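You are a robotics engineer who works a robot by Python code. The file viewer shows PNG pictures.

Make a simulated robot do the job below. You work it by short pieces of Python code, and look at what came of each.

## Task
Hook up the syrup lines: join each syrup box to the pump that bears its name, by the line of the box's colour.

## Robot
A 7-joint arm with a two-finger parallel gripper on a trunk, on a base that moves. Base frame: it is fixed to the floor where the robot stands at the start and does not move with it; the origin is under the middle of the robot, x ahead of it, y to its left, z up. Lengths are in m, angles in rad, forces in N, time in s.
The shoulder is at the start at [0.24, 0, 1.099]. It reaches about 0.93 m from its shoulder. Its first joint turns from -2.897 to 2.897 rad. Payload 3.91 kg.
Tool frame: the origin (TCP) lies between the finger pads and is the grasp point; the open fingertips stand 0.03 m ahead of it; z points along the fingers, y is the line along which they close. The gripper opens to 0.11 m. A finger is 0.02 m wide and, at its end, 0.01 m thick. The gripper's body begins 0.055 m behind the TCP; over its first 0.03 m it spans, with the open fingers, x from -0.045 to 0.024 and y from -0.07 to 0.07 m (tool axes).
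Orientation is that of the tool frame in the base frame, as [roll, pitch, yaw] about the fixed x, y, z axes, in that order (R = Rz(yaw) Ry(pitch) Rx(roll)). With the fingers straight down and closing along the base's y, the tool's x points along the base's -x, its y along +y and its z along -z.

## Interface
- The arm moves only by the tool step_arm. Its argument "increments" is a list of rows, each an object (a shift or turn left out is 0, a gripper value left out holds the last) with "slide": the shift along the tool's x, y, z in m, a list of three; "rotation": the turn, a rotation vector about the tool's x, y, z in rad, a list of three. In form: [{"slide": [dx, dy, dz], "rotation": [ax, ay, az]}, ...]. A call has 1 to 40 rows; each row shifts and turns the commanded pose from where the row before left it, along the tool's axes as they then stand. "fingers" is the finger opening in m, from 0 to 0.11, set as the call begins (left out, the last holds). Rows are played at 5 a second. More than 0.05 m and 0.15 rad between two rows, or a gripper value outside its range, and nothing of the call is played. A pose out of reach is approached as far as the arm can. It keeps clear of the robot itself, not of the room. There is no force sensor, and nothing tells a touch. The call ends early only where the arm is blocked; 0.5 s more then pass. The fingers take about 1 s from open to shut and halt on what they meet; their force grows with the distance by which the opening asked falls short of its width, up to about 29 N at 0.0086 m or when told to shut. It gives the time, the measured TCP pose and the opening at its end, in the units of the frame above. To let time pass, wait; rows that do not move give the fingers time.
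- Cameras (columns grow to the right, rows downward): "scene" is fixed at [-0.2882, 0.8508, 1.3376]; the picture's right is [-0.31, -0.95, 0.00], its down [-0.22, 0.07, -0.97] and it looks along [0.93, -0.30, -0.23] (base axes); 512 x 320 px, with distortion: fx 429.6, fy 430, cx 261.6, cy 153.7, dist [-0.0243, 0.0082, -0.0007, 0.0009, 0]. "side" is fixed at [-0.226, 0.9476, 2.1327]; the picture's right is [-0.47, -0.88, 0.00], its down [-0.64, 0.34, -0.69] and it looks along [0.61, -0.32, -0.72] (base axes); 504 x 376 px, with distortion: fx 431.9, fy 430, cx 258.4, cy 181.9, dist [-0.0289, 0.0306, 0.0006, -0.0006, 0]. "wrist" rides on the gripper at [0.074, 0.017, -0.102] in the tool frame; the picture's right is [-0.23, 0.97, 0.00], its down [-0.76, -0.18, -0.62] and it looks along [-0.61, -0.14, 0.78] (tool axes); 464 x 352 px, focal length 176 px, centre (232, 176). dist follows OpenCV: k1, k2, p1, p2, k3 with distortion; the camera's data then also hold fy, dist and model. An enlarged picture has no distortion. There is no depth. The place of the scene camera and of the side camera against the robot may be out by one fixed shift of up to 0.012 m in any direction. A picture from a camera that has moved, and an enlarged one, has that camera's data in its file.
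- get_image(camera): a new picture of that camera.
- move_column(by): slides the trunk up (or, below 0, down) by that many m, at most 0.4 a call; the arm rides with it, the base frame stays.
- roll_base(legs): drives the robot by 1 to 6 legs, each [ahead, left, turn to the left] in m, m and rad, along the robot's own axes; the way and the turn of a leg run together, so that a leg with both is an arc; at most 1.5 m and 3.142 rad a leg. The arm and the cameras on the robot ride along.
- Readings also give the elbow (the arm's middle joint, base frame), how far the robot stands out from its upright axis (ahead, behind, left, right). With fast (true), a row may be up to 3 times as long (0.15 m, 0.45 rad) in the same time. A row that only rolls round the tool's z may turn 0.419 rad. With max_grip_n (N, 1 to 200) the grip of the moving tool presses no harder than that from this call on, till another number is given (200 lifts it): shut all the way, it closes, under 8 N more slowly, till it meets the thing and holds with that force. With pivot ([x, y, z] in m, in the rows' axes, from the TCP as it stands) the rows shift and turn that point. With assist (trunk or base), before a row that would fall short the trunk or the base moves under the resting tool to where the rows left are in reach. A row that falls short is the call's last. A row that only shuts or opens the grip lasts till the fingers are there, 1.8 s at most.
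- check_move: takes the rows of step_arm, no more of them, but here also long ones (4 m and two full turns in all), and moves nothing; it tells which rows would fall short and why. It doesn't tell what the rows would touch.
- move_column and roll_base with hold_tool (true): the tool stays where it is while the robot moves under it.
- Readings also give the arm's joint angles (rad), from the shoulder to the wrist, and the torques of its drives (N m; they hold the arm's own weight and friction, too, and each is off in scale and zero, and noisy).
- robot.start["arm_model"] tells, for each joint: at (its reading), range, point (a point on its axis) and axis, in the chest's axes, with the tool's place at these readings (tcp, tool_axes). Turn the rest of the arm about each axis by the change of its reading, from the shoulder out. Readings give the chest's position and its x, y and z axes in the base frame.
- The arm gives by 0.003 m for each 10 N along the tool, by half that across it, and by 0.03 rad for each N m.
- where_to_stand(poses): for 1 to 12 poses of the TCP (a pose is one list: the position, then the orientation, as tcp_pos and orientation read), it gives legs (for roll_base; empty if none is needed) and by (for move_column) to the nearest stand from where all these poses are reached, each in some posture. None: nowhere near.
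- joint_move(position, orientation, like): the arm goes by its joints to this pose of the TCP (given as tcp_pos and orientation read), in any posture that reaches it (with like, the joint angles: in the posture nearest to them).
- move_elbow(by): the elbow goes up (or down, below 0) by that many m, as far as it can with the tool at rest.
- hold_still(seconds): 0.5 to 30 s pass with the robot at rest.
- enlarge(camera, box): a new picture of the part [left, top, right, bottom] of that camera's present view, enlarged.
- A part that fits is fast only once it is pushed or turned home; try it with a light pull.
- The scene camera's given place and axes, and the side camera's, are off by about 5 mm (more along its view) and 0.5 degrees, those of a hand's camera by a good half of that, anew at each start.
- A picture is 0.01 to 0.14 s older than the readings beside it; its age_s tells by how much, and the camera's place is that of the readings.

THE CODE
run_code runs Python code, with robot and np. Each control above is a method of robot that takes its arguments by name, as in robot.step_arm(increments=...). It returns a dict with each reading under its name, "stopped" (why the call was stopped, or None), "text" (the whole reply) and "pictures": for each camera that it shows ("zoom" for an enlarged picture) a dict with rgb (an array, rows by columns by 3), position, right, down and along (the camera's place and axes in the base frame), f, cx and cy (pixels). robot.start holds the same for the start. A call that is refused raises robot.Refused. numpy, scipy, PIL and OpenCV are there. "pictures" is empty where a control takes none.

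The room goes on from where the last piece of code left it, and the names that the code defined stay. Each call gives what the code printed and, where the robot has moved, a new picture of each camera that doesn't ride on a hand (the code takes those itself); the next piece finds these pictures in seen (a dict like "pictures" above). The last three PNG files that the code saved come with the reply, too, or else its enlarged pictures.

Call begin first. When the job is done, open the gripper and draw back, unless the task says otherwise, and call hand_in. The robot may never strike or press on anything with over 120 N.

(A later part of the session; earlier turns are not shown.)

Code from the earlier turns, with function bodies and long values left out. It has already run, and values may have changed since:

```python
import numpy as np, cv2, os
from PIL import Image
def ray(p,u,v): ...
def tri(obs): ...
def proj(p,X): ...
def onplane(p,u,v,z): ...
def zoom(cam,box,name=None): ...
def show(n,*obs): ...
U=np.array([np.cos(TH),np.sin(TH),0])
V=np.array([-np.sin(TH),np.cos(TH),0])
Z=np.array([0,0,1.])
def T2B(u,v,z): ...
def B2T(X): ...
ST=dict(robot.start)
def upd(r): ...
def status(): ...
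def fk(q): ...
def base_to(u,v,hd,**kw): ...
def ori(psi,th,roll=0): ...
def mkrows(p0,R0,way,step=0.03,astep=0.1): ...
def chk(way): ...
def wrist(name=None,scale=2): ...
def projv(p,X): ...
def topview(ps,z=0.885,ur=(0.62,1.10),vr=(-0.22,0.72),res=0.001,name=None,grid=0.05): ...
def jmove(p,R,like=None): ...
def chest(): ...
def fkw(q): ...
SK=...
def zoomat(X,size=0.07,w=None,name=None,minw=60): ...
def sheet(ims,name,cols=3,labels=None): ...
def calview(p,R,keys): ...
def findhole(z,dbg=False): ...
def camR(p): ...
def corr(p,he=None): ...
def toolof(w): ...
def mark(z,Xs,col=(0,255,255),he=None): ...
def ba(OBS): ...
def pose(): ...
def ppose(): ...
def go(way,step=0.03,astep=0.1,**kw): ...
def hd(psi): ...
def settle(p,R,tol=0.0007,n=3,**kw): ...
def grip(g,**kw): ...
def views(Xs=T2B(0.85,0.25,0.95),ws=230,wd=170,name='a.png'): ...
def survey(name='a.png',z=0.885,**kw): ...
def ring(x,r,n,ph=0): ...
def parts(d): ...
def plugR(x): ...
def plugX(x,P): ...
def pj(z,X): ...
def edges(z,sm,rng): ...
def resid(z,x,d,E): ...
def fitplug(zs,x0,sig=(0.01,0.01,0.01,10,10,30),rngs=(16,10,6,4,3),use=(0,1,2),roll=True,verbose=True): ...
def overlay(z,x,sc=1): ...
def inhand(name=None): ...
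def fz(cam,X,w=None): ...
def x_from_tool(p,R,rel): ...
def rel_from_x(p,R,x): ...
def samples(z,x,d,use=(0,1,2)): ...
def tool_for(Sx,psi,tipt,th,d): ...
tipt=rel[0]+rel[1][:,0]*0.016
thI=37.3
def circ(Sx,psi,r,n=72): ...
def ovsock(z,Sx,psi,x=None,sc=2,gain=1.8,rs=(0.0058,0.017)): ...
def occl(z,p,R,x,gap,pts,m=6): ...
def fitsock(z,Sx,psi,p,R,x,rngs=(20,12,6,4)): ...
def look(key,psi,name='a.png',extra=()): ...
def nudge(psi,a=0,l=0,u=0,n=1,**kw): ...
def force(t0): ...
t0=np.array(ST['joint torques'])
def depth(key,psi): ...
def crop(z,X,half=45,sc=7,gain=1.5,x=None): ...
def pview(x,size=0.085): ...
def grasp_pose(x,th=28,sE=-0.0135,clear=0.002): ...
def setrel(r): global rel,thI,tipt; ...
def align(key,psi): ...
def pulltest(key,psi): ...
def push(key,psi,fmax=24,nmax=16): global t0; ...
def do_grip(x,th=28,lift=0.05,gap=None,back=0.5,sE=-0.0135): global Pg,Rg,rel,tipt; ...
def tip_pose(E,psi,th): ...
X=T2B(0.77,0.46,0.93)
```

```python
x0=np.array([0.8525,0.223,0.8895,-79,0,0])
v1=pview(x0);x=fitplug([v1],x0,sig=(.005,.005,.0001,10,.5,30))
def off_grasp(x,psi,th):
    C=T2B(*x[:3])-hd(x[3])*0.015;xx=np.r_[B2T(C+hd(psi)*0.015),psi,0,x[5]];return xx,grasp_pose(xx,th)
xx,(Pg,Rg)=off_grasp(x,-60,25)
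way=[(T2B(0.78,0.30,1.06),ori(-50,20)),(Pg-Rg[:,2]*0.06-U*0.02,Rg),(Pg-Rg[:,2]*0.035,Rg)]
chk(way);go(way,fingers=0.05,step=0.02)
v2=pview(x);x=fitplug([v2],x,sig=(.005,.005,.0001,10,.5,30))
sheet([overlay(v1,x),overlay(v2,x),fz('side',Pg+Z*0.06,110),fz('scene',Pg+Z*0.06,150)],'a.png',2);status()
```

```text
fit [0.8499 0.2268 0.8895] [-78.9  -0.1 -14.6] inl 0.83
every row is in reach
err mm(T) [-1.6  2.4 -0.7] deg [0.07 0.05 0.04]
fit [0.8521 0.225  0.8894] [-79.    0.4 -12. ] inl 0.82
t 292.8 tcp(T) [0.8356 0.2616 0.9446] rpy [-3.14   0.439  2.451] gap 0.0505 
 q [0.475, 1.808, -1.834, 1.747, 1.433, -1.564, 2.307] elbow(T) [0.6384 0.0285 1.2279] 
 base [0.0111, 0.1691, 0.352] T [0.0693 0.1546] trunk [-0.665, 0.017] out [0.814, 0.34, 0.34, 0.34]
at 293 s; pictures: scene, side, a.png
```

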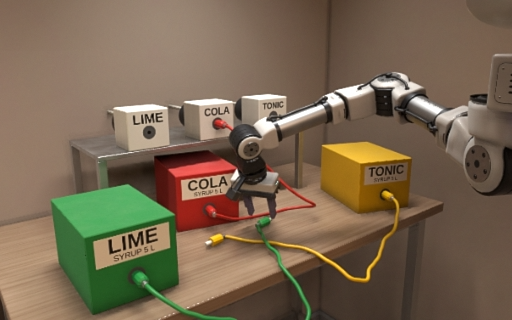

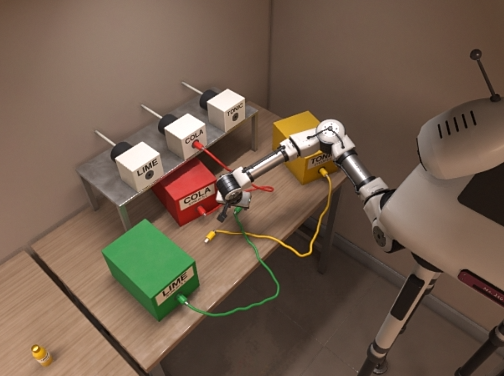

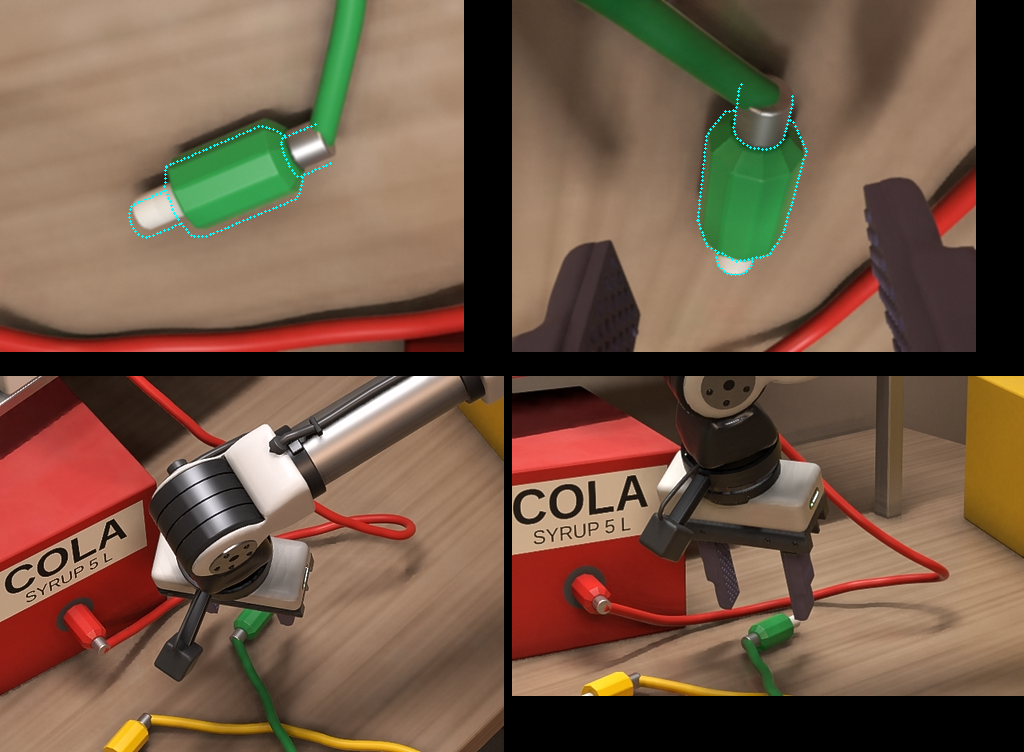

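```python
xx,(Pg,Rg)=off_grasp(x,-61,25)
go((Pg-Rg[:,2]*0.022,Rg),step=0.01,fingers=0.041);go((Pg-Rg[:,2]*0.006,Rg),step=0.008);go((Pg,Rg),step=0.004)
za=pview(x,0.07)
grip(0.028);grip(0.0)
p,R=pose();rel=rel_from_x(p,R,xx);rel[0][1]=0
P1=Pg+Z*0.05-U*0.02
go((P1,Rg),step=0.012)
z0=zoomat(P1+Rg@[0.005,0,0.02],0.065);p,R=toolof(z0);zh=corr(z0)
x0=x_from_tool(p,R,rel);x1=fitplug([zh],x0,sig=(.001,.001,.002,5,4,30),rngs=(24,16,10,6,4,3))
r1=rel_from_x(p,R,x1);print('gap',ST['finger_gap'],'rel pick',rel[0],rel[1][:,0],'\n rel seen',r1[0],r1[1][:,0])
sheet([overlay(za,x,1.4),overlay(zh,x1,1.4)],'a.png',2)
```

```text
err mm(T) [-0.8 -1.  -0.9] deg [-0.    0.1  -0.12]
err mm(T) [ 1.8 -0.3  0.3] deg [-0.    0.02 -0.2 ]
err mm(T) [ 1.  -0.7 -0.9] deg [0.05 0.06 0.32]
gap 0.0286
gap 0.0205
err mm(T) [-0.9  1.1  0.4] deg [0.03 0.1  0.27]
fit [0.8373 0.2246 0.9386] [-61.3   0.6  -1.5] inl 0.69
gap 0.0205 rel pick [-0.0145  0.      0.0328] [-0.9057  0.0057  0.4239] 
 rel seen [-0.0145 -0.0004  0.0323] [-0.91   -0.0001  0.4146]
at 299 s; pictures: scene, side, a.png
```

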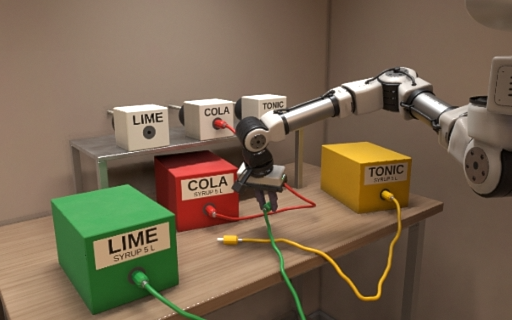

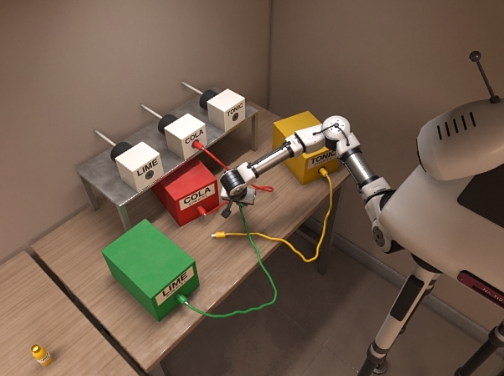

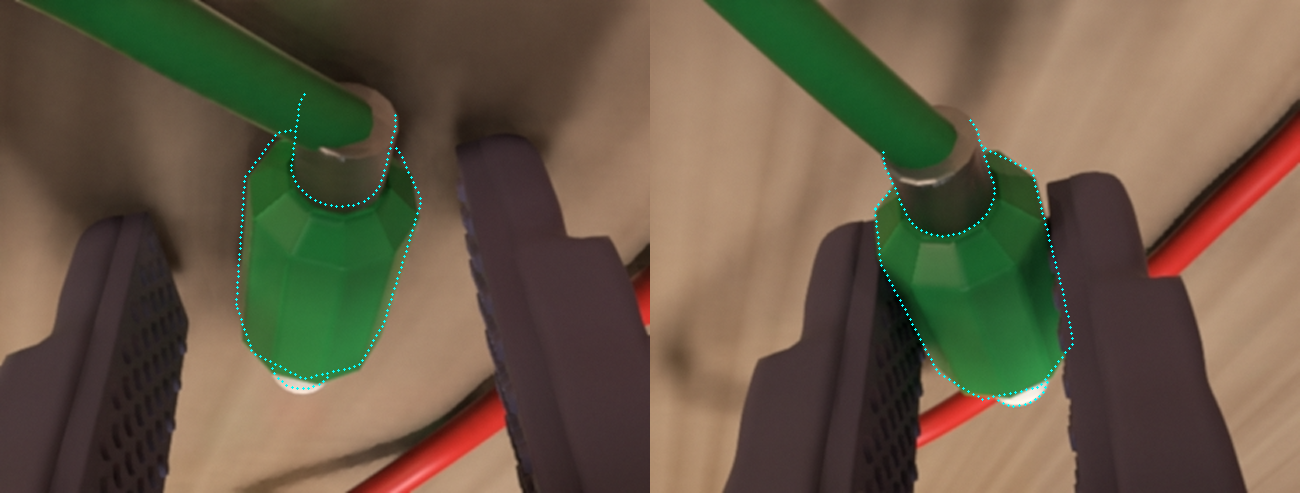

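```python
setrel(r1)
way=[(T2B(0.81,0.28,1.08),ori(-50,thI)),(T2B(0.82,0.40,1.18),ori(-15,thI)),tool_for(SK['pL'],0,tipt,thI,-0.05)]
chk(way);go(way,step=0.02,astep=0.08);status()
zp=zoomat(SK['pL'],0.06)
views(T2B(0.78,0.38,0.98),ws=320,wd=230);Image.fromarray(ovsock(corr(zp),SK['pL'],0,sc=1.3,gain=1.1)).save('b.png')
```

```text
tip [-0.0291 -0.0004  0.039 ] tilt 24.495008330372862
every row is in reach
err mm(T) [ 1.1 -1.   1.3] deg [ 0.12 -0.08 -0.29]
t 304.1 tcp(T) [0.9195 0.4746 1.1577] rpy [-3.137  0.427 -2.78 ] gap 0.0205 
 q [0.054, 1.88, -1.484, 1.141, 1.436, -1.581, 1.079] elbow(T) [0.6522 0.1747 1.2615] 
 base [0.0111, 0.1691, 0.352] T [0.0693 0.1546] trunk [-0.665, 0.017] out [0.871, 0.34, 0.375, 0.34]
at 304 s; pictures: scene, side, a.png, b.png
```

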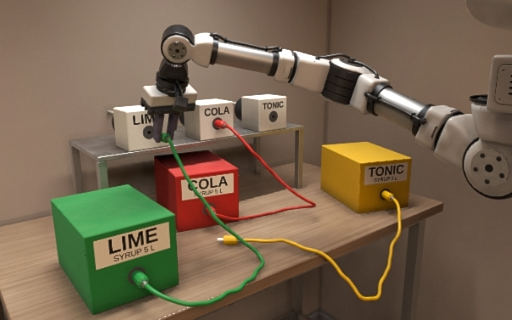

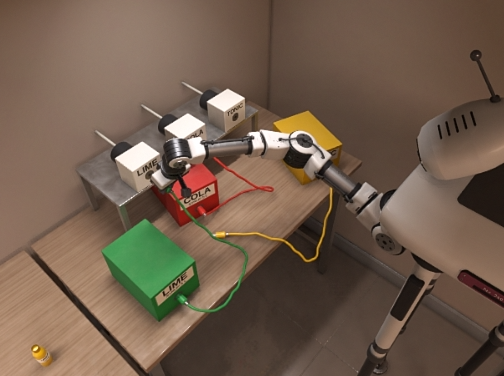

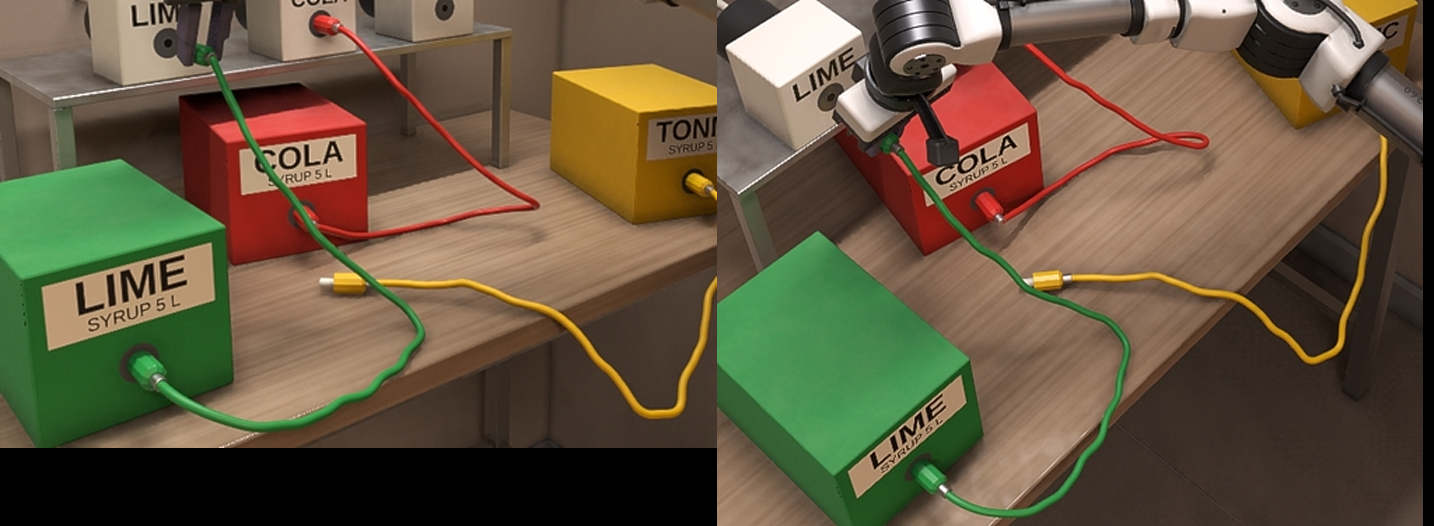

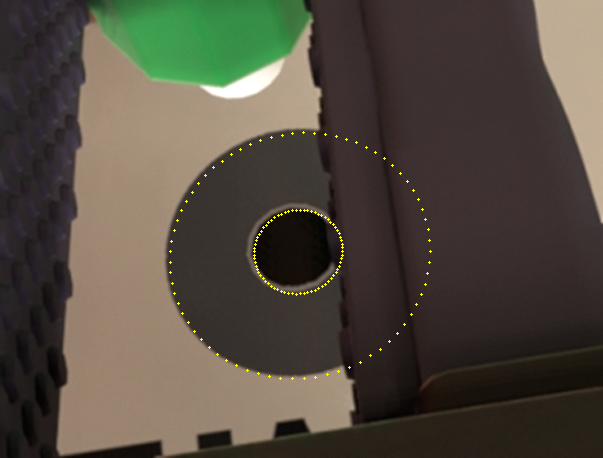

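```python
chk([tool_for(SK['pL'],0,tipt,thI,0.032)])
off=align('pL',0);status()
```

```text
every row is in reach
err mm(T) [-1.6 -0.2  0.6] deg [ 0.2  -0.01 -0.18]
sock shift mm [-2.4 -0.1] n 65 inl 39
tip-socket mm (along,left,up) [-12.4   2.7  -0.5] plug yaw,pitch [ 0.2 -0. ]
sock shift mm [-0.2  1.7] n 51 inl 36
tip-socket mm (along,left,up) [-7.5 -0.1  0.1] plug yaw,pitch [ 0.3 -0. ]
sock shift mm [-0.5 -0. ] n 44 inl 30
tip-socket mm (along,left,up) [-4.3 -1.4 -1.2] plug yaw,pitch [ 0.2 -0.1]
sock shift mm [-0.7 -0.7] n 44 inl 28
tip-socket mm (along,left,up) [-3.8 -0.5 -0.2] plug yaw,pitch [ 0.2 -0. ]
t 307.7 tcp(T) [0.9668 0.4723 1.1582] rpy [-3.14   0.426 -2.78 ] gap 0.0205 
 q [-0.052, 1.854, -1.494, 0.871, 1.398, -1.553, 0.908] elbow(T) [0.6529 0.2092 1.2543] 
 base [0.0111, 0.1691, 0.352] T [0.0693 0.1546] trunk [-0.665, 0.017] out [0.919, 0.34, 0.373, 0.34]
at 308 s; pictures: scene, side, a.png
```

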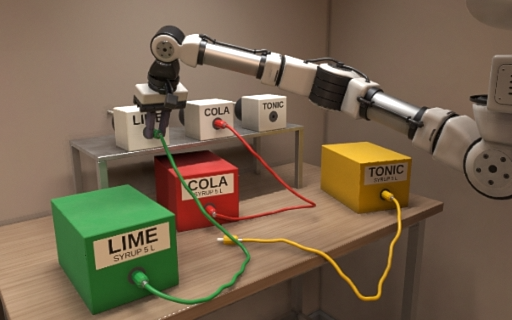

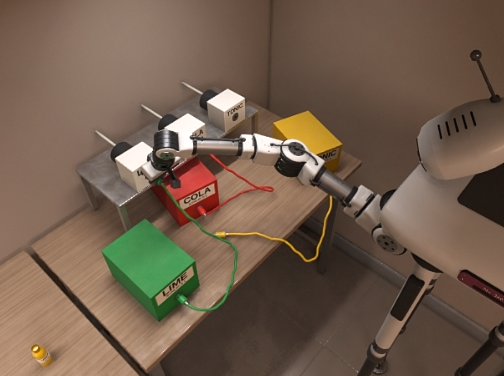

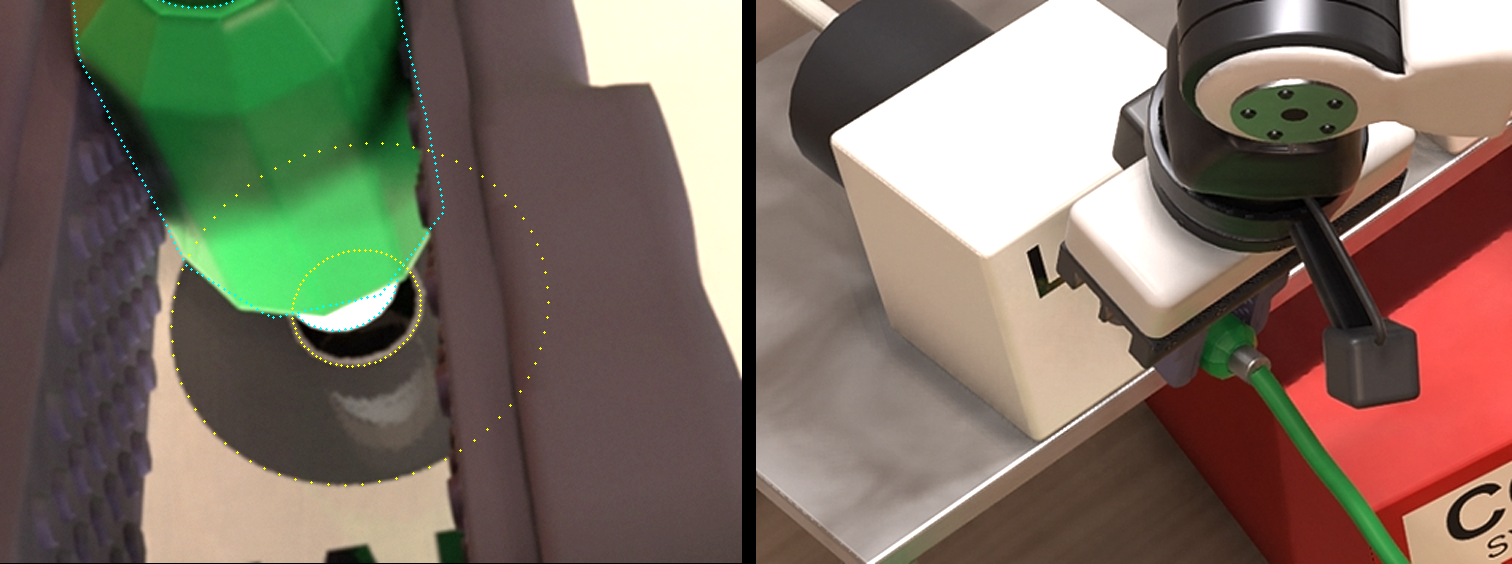

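```python
nudge(0,0,0.0004,0.0001)
h=push('pL',0,fmax=22);off=look('pL',0)
```

```text
3 [-1.5  0.1  1.8] [ 1.   0.2 -0.5]
6 [ 2.8 -1.8  1.2] [ 0.7  0.4 -0.4]
9 [ 5.1 -0.4  2. ] [ 4.4  1.  -0.6]
12 [ 3.3 -0.1  0.7] [13.1  3.3  0.9]
stop
sock shift mm [-1.  -0.7] n 22 inl 22
tip-socket mm (along,left,up) [3.3 0.9 1.4] plug yaw,pitch [ 0.1 -1.1]
at 311 s; pictures: scene, side, a.png
```

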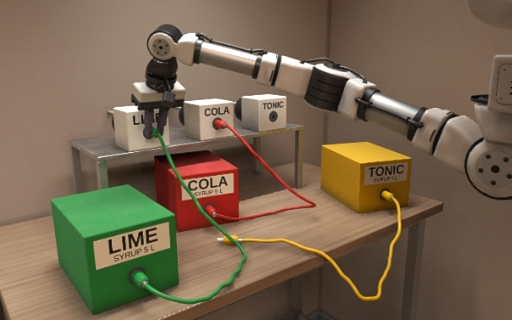

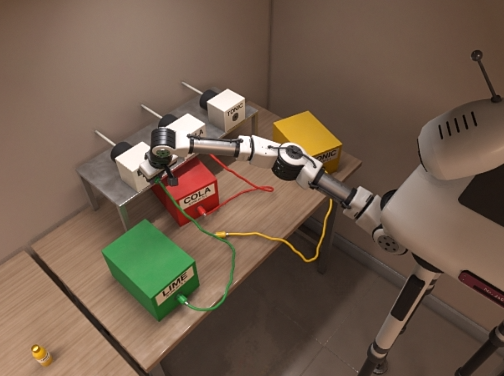

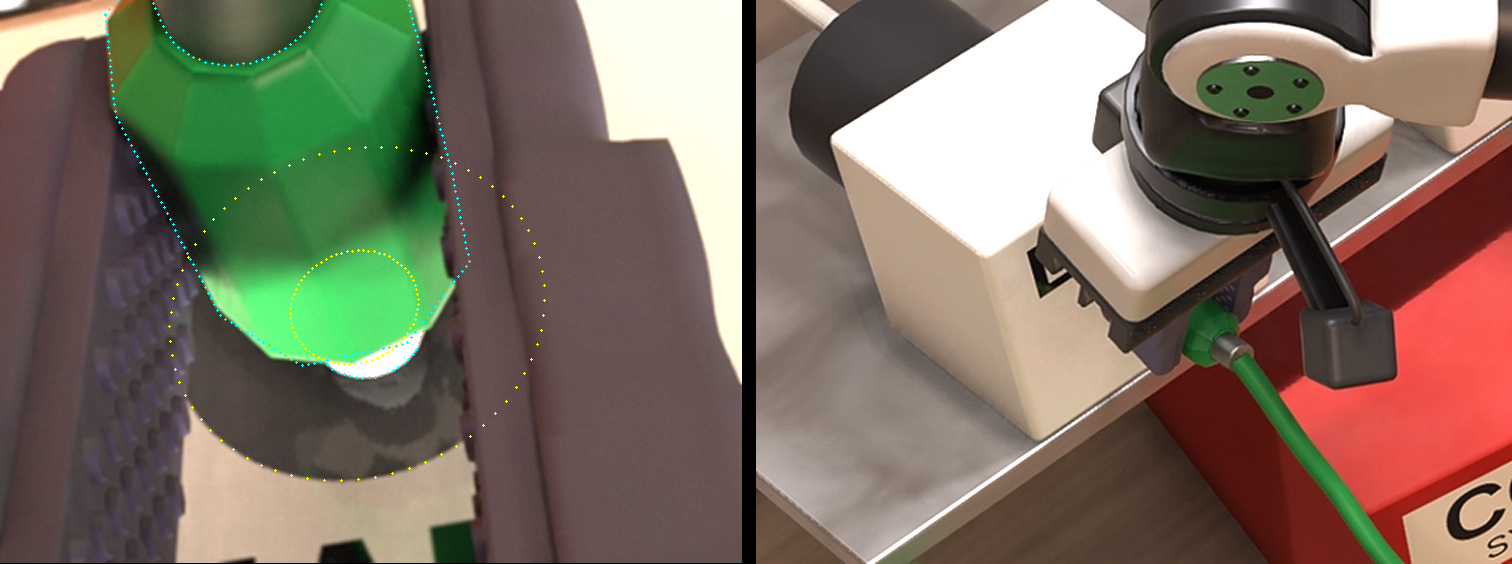

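```python
nudge(0,-0.009,n=3);print(force(t0),depth('pL',0))
SK['pL']=SK['pL']+U*0.003-Z*0.001-V*0.0008
off=look('pL',0)
for i in range(3):
    if np.hypot(off[1],off[2])<0.0006: break
    nudge(0,0,-off[1]*0.8,-off[2]*0.8,n=1);off=look('pL',0)
```

```text
[-0.1 -0.  -0.1] [-0.7 -0.8  0.8]
sock shift mm [-0.4  1. ] n 34 inl 24
tip-socket mm (along,left,up) [-3.7  0.3  0.8] plug yaw,pitch [ 0.2 -0.3]
sock shift mm [-0.6 -0. ] n 34 inl 26
tip-socket mm (along,left,up) [-4.7 -0.2  0.9] plug yaw,pitch [ 0.2 -0.2]
sock shift mm [-0.7  0. ] n 34 inl 25
tip-socket mm (along,left,up) [-4.8  0.2  0.8] plug yaw,pitch [ 0.2 -0.2]
sock shift mm [-0.4  1.2] n 39 inl 28
tip-socket mm (along,left,up) [-4.2  0.1 -0.6] plug yaw,pitch [ 0.2 -0.3]
at 313 s; pictures: scene, side, a.png
```

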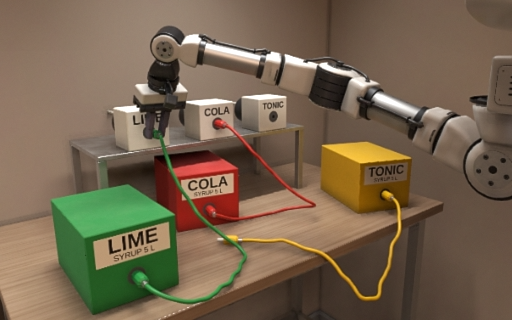

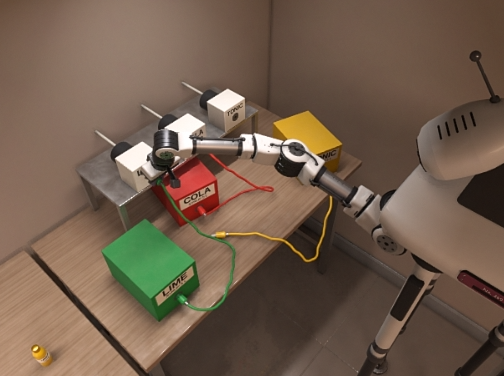

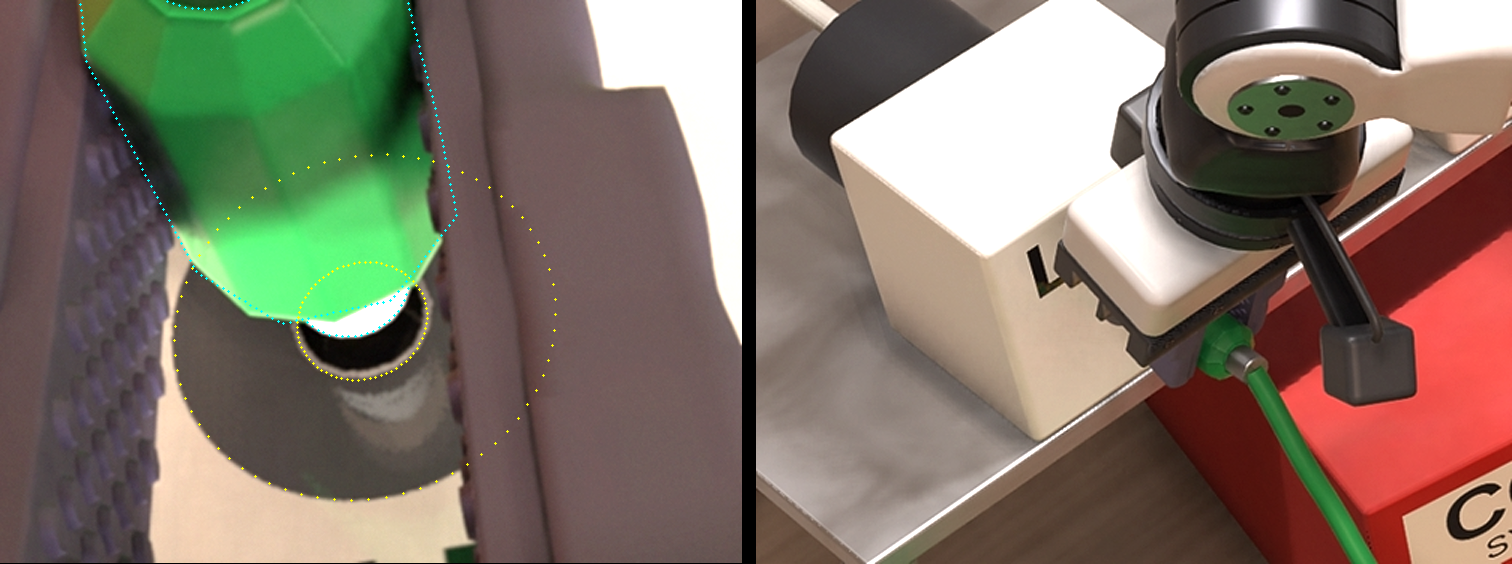

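```python
nudge(0,0.0025,n=2);off=look('pL',0)
```

```text
sock shift mm [ 1.1 -1.2] n 30 inl 25
tip-socket mm (along,left,up) [-1.9 -0.3 -0. ] plug yaw,pitch [ 0.2 -0.3]
at 314 s; pictures: scene, side, a.png
```

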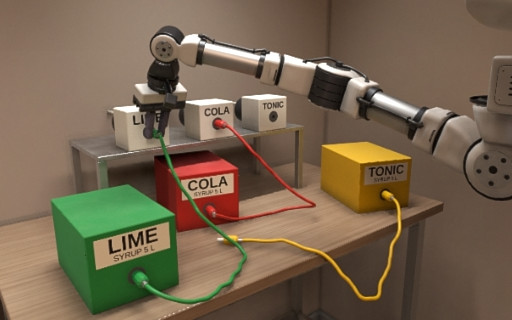

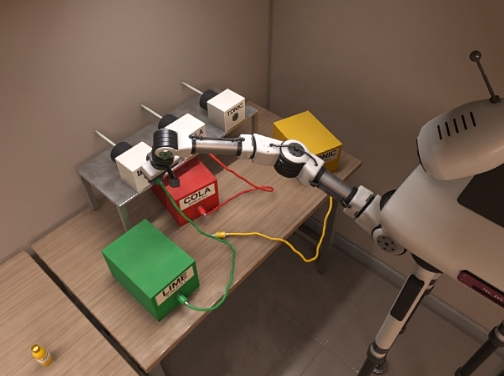

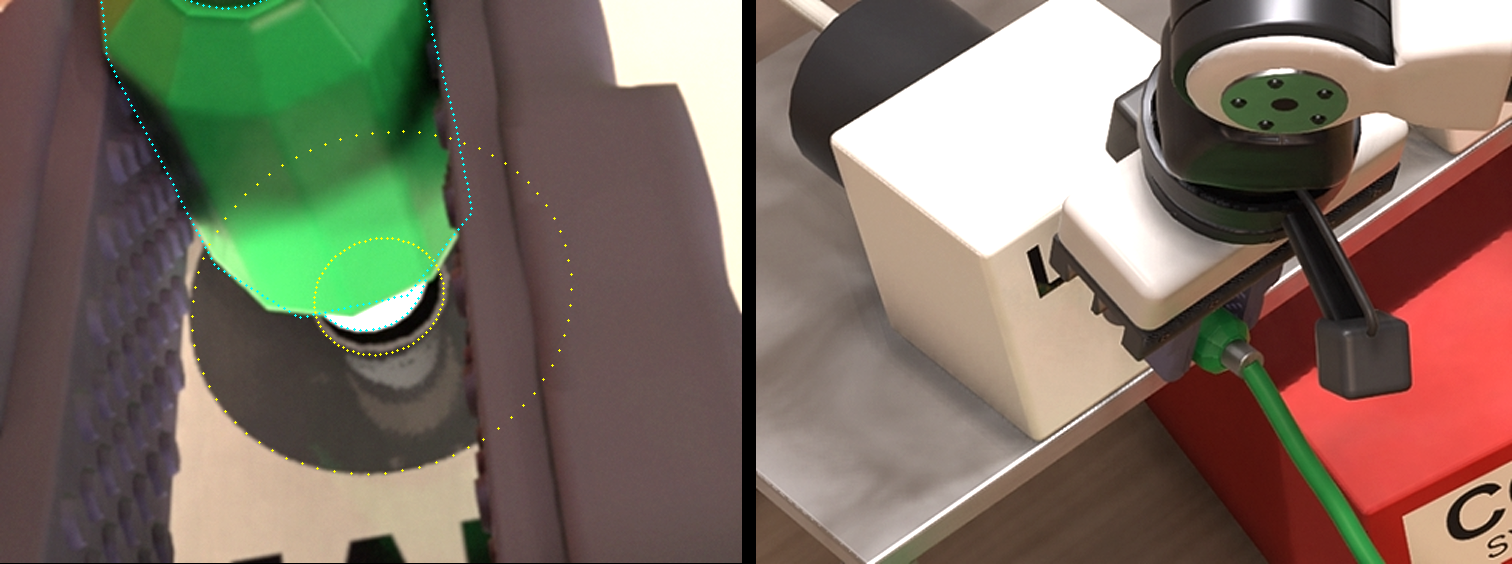

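```python
h=push('pL',0,fmax=22);off=look('pL',0)
```

```text
3 [ 1.8 -0.3 -0.7] [ 0.  -0.  -0.1]
6 [ 3.2 -0.7 -1.7] [ 0.6 -0.6  2. ]
9 [5.5 0.2 0.3] [5.2 1.2 2.3]
12 [10.7 -0.7 -1.4] [ 4.7 -0.3  2.6]
15 [10.9 -0.7 -1.7] [8.4 1.1 2.9]
18 [12.3 -0.3 -0.5] [14.   3.3  3.7]
21 [14.6  0.4 -1.4] [12.3  2.2  2.5]
24 [16.4  0.2 -0.1] [18.2  4.5  4.7]
sock shift mm [0.1 0.6] n 19 inl 19
tip-socket mm (along,left,up) [16.4  0.1 -0.7] plug yaw,pitch [ 0.2 -1.4]
at 319 s; pictures: scene, side, a.png
```

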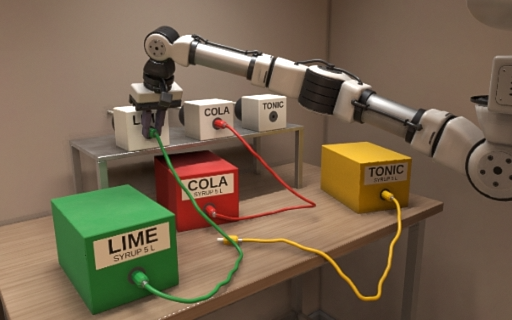

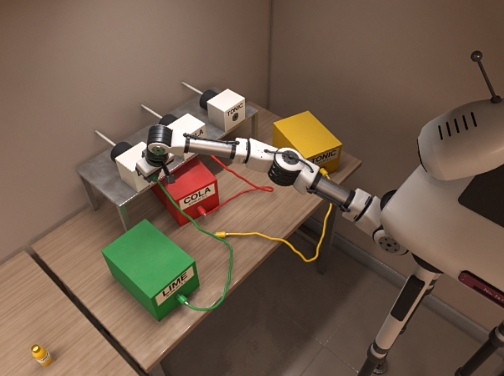

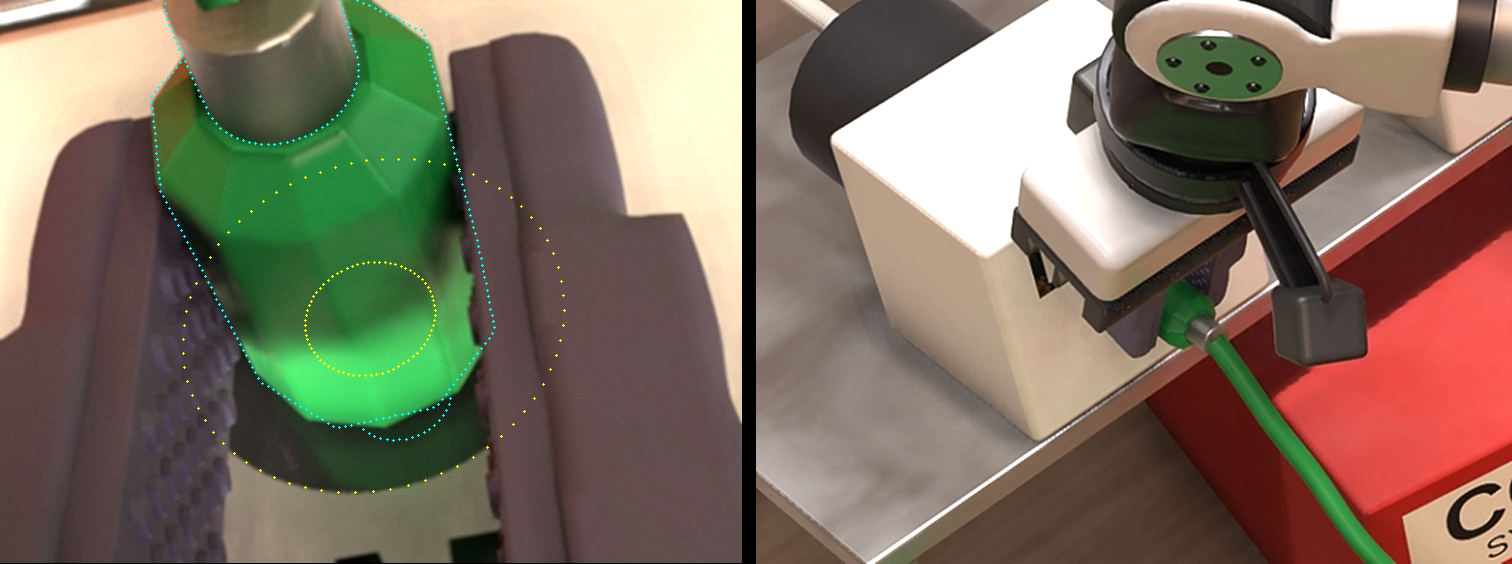

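```python
nudge(0,0.002,n=2);print(depth('pL',0),force(t0))
ok=pulltest('pL',0)
if ok:
    grip(0.038);p,R=pose()
    go([(p-R[:,2]*0.04,R),(p-R[:,2]*0.06+Z*0.02-U*0.08,R)],step=0.015)
    go([(T2B(0.76,0.27,1.19),ori(40,5))],fingers=0.11)
    sheet([crop(fz('side',SK['pL']),SK['pL'],half=70,sc=4,gain=1),crop(fz('scene',SK['pL']),SK['pL'],half=90,sc=3,gain=1)],'b.png',2)
    sv=survey(res=0.0007,vr=(0.0,0.62),ur=(0.58,1.0),name='c.png');status()
    zs_,zd_=views(T2B(0.78,0.33,0.95),ws=260,wd=190)
```

```text
[16.7 -0.6 -1.6] [22.5  5.8  4.9]
-0.004 [16.6 -0.4 -0.9] [14.4  3.5  4. ]
-0.004 [16.6 -1.9 -1.2] [ 2.7 -0.   2.7]
-0.0025 [16.   0.2 -0.1] [-2.4 -1.7  2. ]
-0.0025 [16.6 -0.1 -0.3] [-10.6  -3.9   1. ]
held [16.3  0.2  0.7] [-1.8  0.3  1.5]
gap 0.0375
err mm(T) [ 2.1 -0.2 -0.1] deg [-0.06  0.02  0.16]
err mm(T) [ 0.2 -2.7  1. ] deg [ 0.19 -0.27  0.35]
t 328.6 tcp(T) [0.7598 0.2727 1.189 ] rpy [ 3.14   0.081 -2.092] gap 0.1095 
 q [0.702, 1.859, -1.161, 1.768, 1.913, -1.822, 0.483] elbow(T) [ 0.589  -0.0372  1.2641] 
 base [0.0084, 0.1714, 0.355] T [0.0676 0.1577] trunk [-0.665, 0.017] out [0.743, 0.34, 0.34, 0.34]
at 329 s; pictures: scene, side, b.png, c.png, a.png
```

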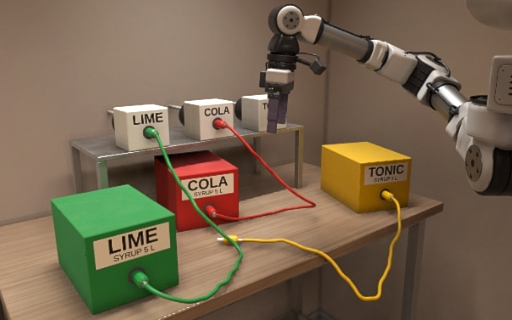

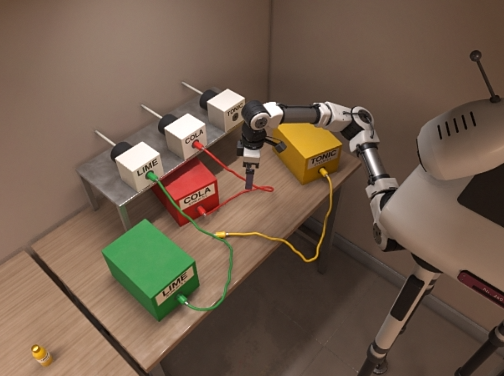

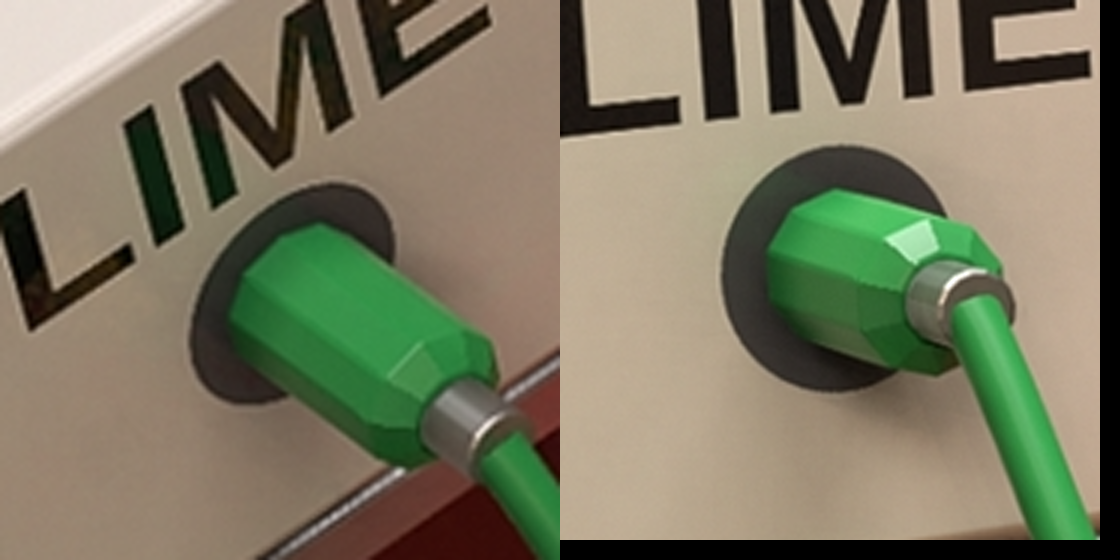

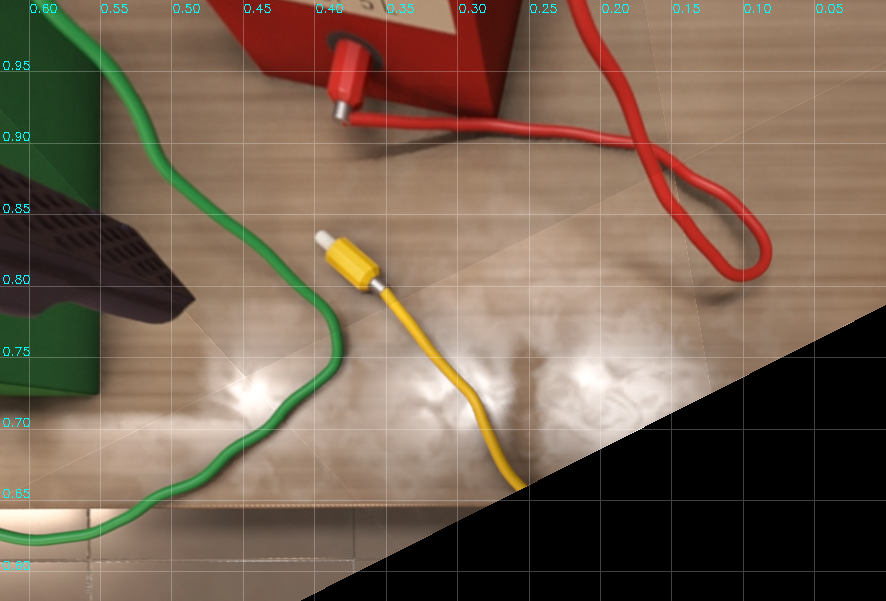

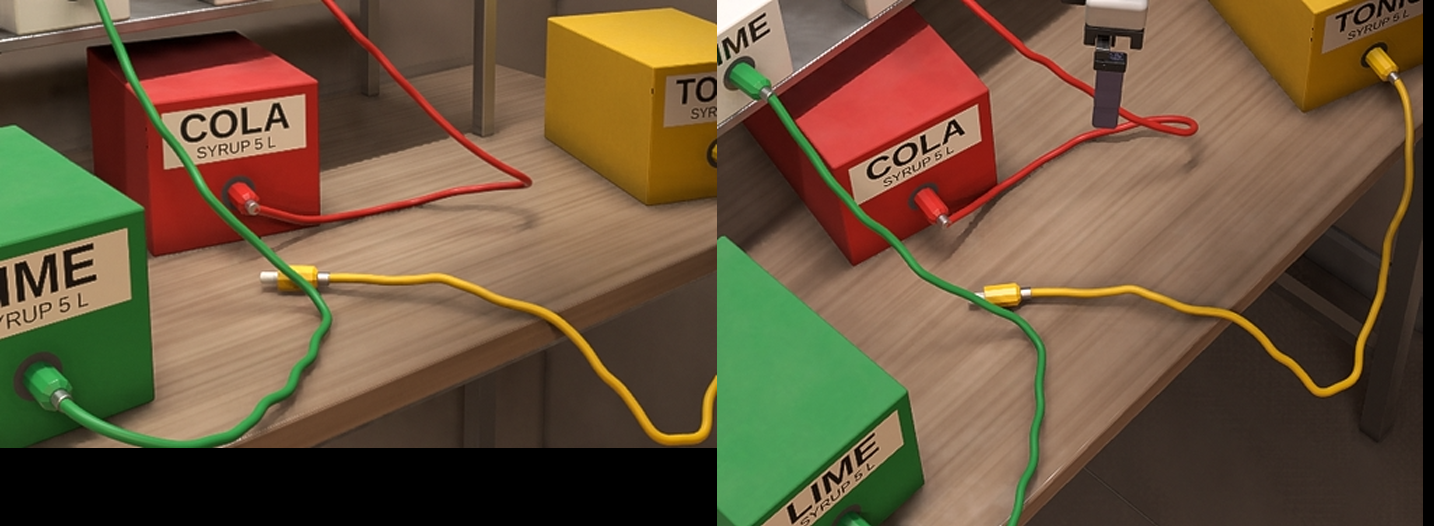

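```python
x0=np.array([0.827,0.385,0.8895,49,0,0])
v1=pview(x0);x=fitplug([v1],x0,sig=(.005,.005,.0001,10,.5,30))
Pg,Rg=grasp_pose(x,20);h_=hd(x[3])
way=[(Pg-h_*0.07+Z*0.12-hd(x[3]+90)*0.02,Rg),(Pg-h_*0.05+Z*0.04-hd(x[3]+90)*0.01,Rg),(Pg-Rg[:,2]*0.032,Rg)]
chk(way);go(way,fingers=0.031,step=0.015)
v2=pview(x);x=fitplug([v2],x,sig=(.005,.005,.0001,10,.5,30))
sheet([overlay(v2,x),wrist(),fz('side',Pg+Z*0.04,110),fz('scene',Pg+Z*0.04,150)],'a.png',2);status()
```

```text
fit [0.8237 0.3833 0.8895] [49.3 -0.3  0.2] inl 0.92
every row is in reach
err mm(T) [-0.9  1.  -1. ] deg [ 0.19  0.03 -0.2 ]
fit [0.8231 0.384  0.8895] [49.4 -0.2 -1.2] inl 0.92
t 333.1 tcp(T) [0.8019 0.3559 0.9435] rpy [-3.139  0.348 -1.922] gap 0.0313 
 q [0.641, 1.45, -1.529, 1.918, 1.33, -1.333, 0.415] elbow(T) [ 0.6141 -0.0288  1.1102] 
 base [0.0085, 0.1713, 0.355] T [0.0677 0.1576] trunk [-0.665, 0.017] out [0.778, 0.34, 0.34, 0.34]
at 333 s; pictures: scene, side, a.png
```

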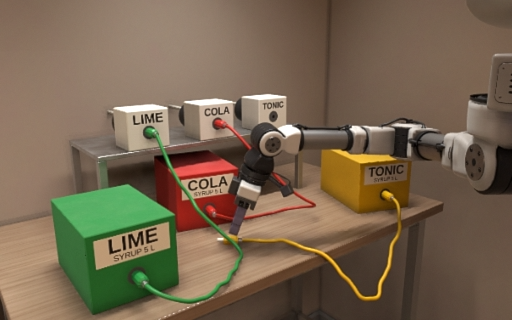

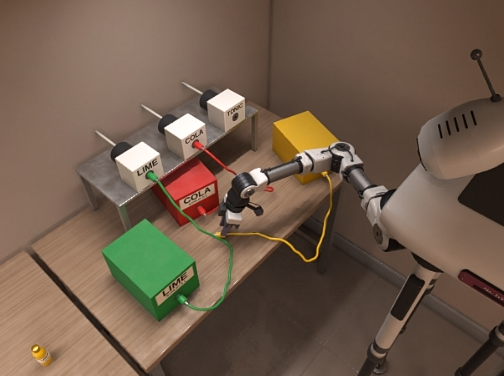

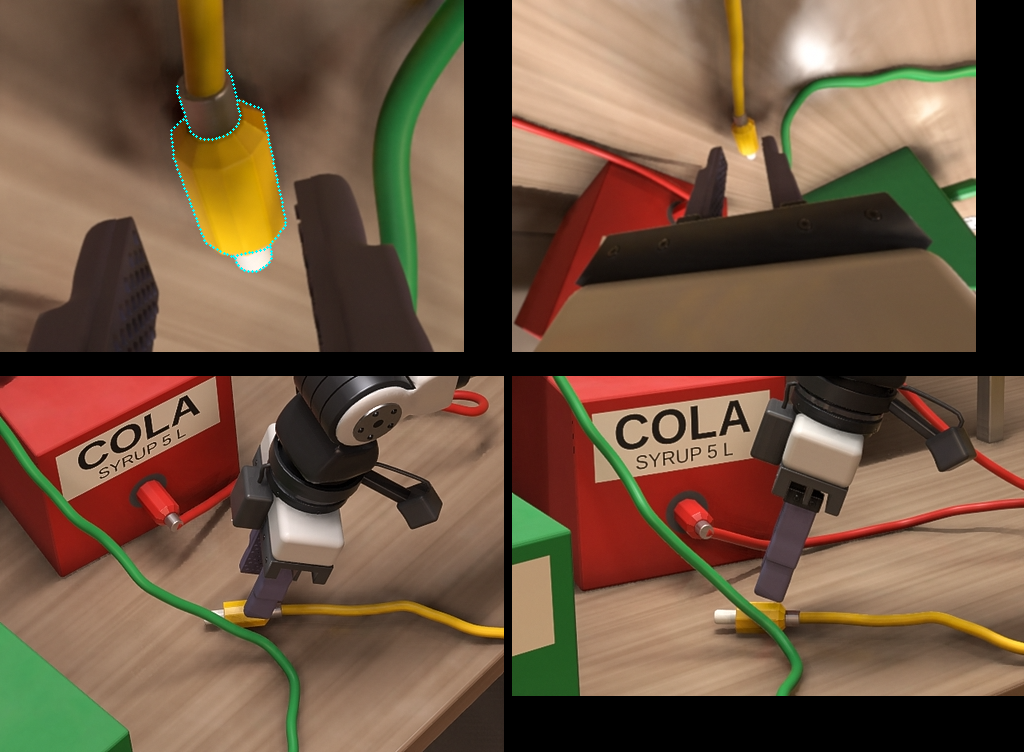

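```python
upd(robot.move_elbow(by=0.1))
r1=do_grip(x,20,lift=0.05,back=1);status()
```

```text
err mm(T) [-0.7  0.  -0.1] deg [-0.21 -0.27  0.02]
fit [0.8255 0.3844 0.8895] [49.4  0.4  0.8] inl 0.89
err mm(T) [ 1.4  1.  -0.6] deg [ 0.11  0.11 -0.05]
err mm(T) [-0.8 -2.8  0.1] deg [-0.    0.02 -0.03]
fit [0.8243 0.385  0.8895] [49.6  0.2  1.7] inl 0.87
gap 0.0206
err mm(T) [-0.2  3.1 -0.3] deg [ 0.04  0.07 -0.06]
fit [0.8242 0.3794 0.9398] [49.9  0.5 -1.1] inl 0.71
gap 0.0206 rel pick [-0.012   0.      0.0285] [-0.9408 -0.001   0.3389] 
 rel seen [-0.0123 -0.0001  0.0289] [-0.9425  0.0071  0.3341]
t 339.5 tcp(T) [0.8102 0.3632 0.9627] rpy [ 3.141  0.349 -1.923] gap 0.0206 
 q [0.599, 1.778, -1.712, 1.88, 1.58, -1.054, 0.438] elbow(T) [ 0.6189 -0.0135  1.22  ] 
 base [0.0085, 0.1713, 0.355] T [0.0677 0.1576] trunk [-0.665, 0.017] out [0.786, 0.34, 0.34, 0.34]
at 340 s; pictures: scene, side, a.png
```

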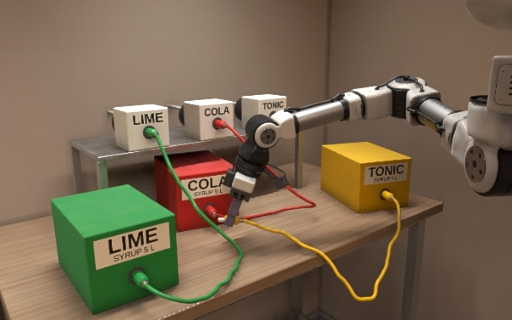

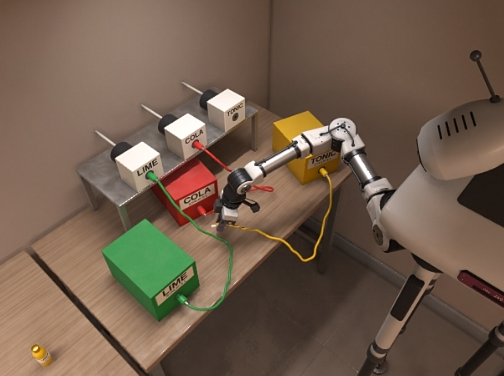

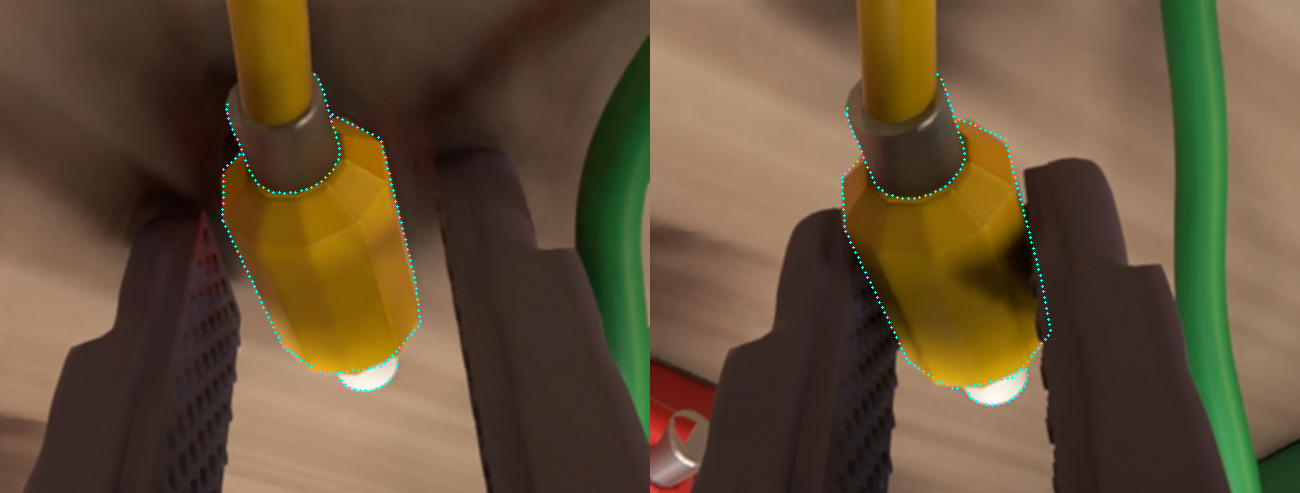

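```python
setrel(r1);SK['pT']=SK['pT']+U*0.002-Z*0.0005
way=[(T2B(0.79,0.31,1.08),ori(35,thI)),(T2B(0.77,0.20,1.18),ori(15,thI)),(T2B(0.79,0.04,1.19),ori(0,thI)),tool_for(SK['pT'],0,tipt,thI,-0.05)]
chk(way);go(way,step=0.02,astep=0.08);status()
zp=zoomat(SK['pT'],0.06)
views(T2B(0.80,0.15,0.98),ws=280,wd=210);Image.fromarray(ovsock(corr(zp),SK['pT'],0,sc=1.3,gain=1.1)).save('b.png')
```

```text
tip [-0.0273 -0.      0.0342] tilt 19.518248737685525
every row is in reach
err mm(T) [-0.9  1.9 -0. ] deg [-0.05  0.22 -0.03]
t 346.5 tcp(T) [0.9301 0.0711 1.1588] rpy [-3.141  0.343 -2.784] gap 0.0206 
 q [0.892, 1.859, -1.372, 1.412, 1.646, -1.513, 0.56] elbow(T) [ 0.548  -0.0869  1.258 ] 
 base [0.0085, 0.1713, 0.355] T [0.0677 0.1576] trunk [-0.665, 0.017] out [0.884, 0.34, 0.34, 0.34]
at 346 s; pictures: scene, side, a.png, b.png
```

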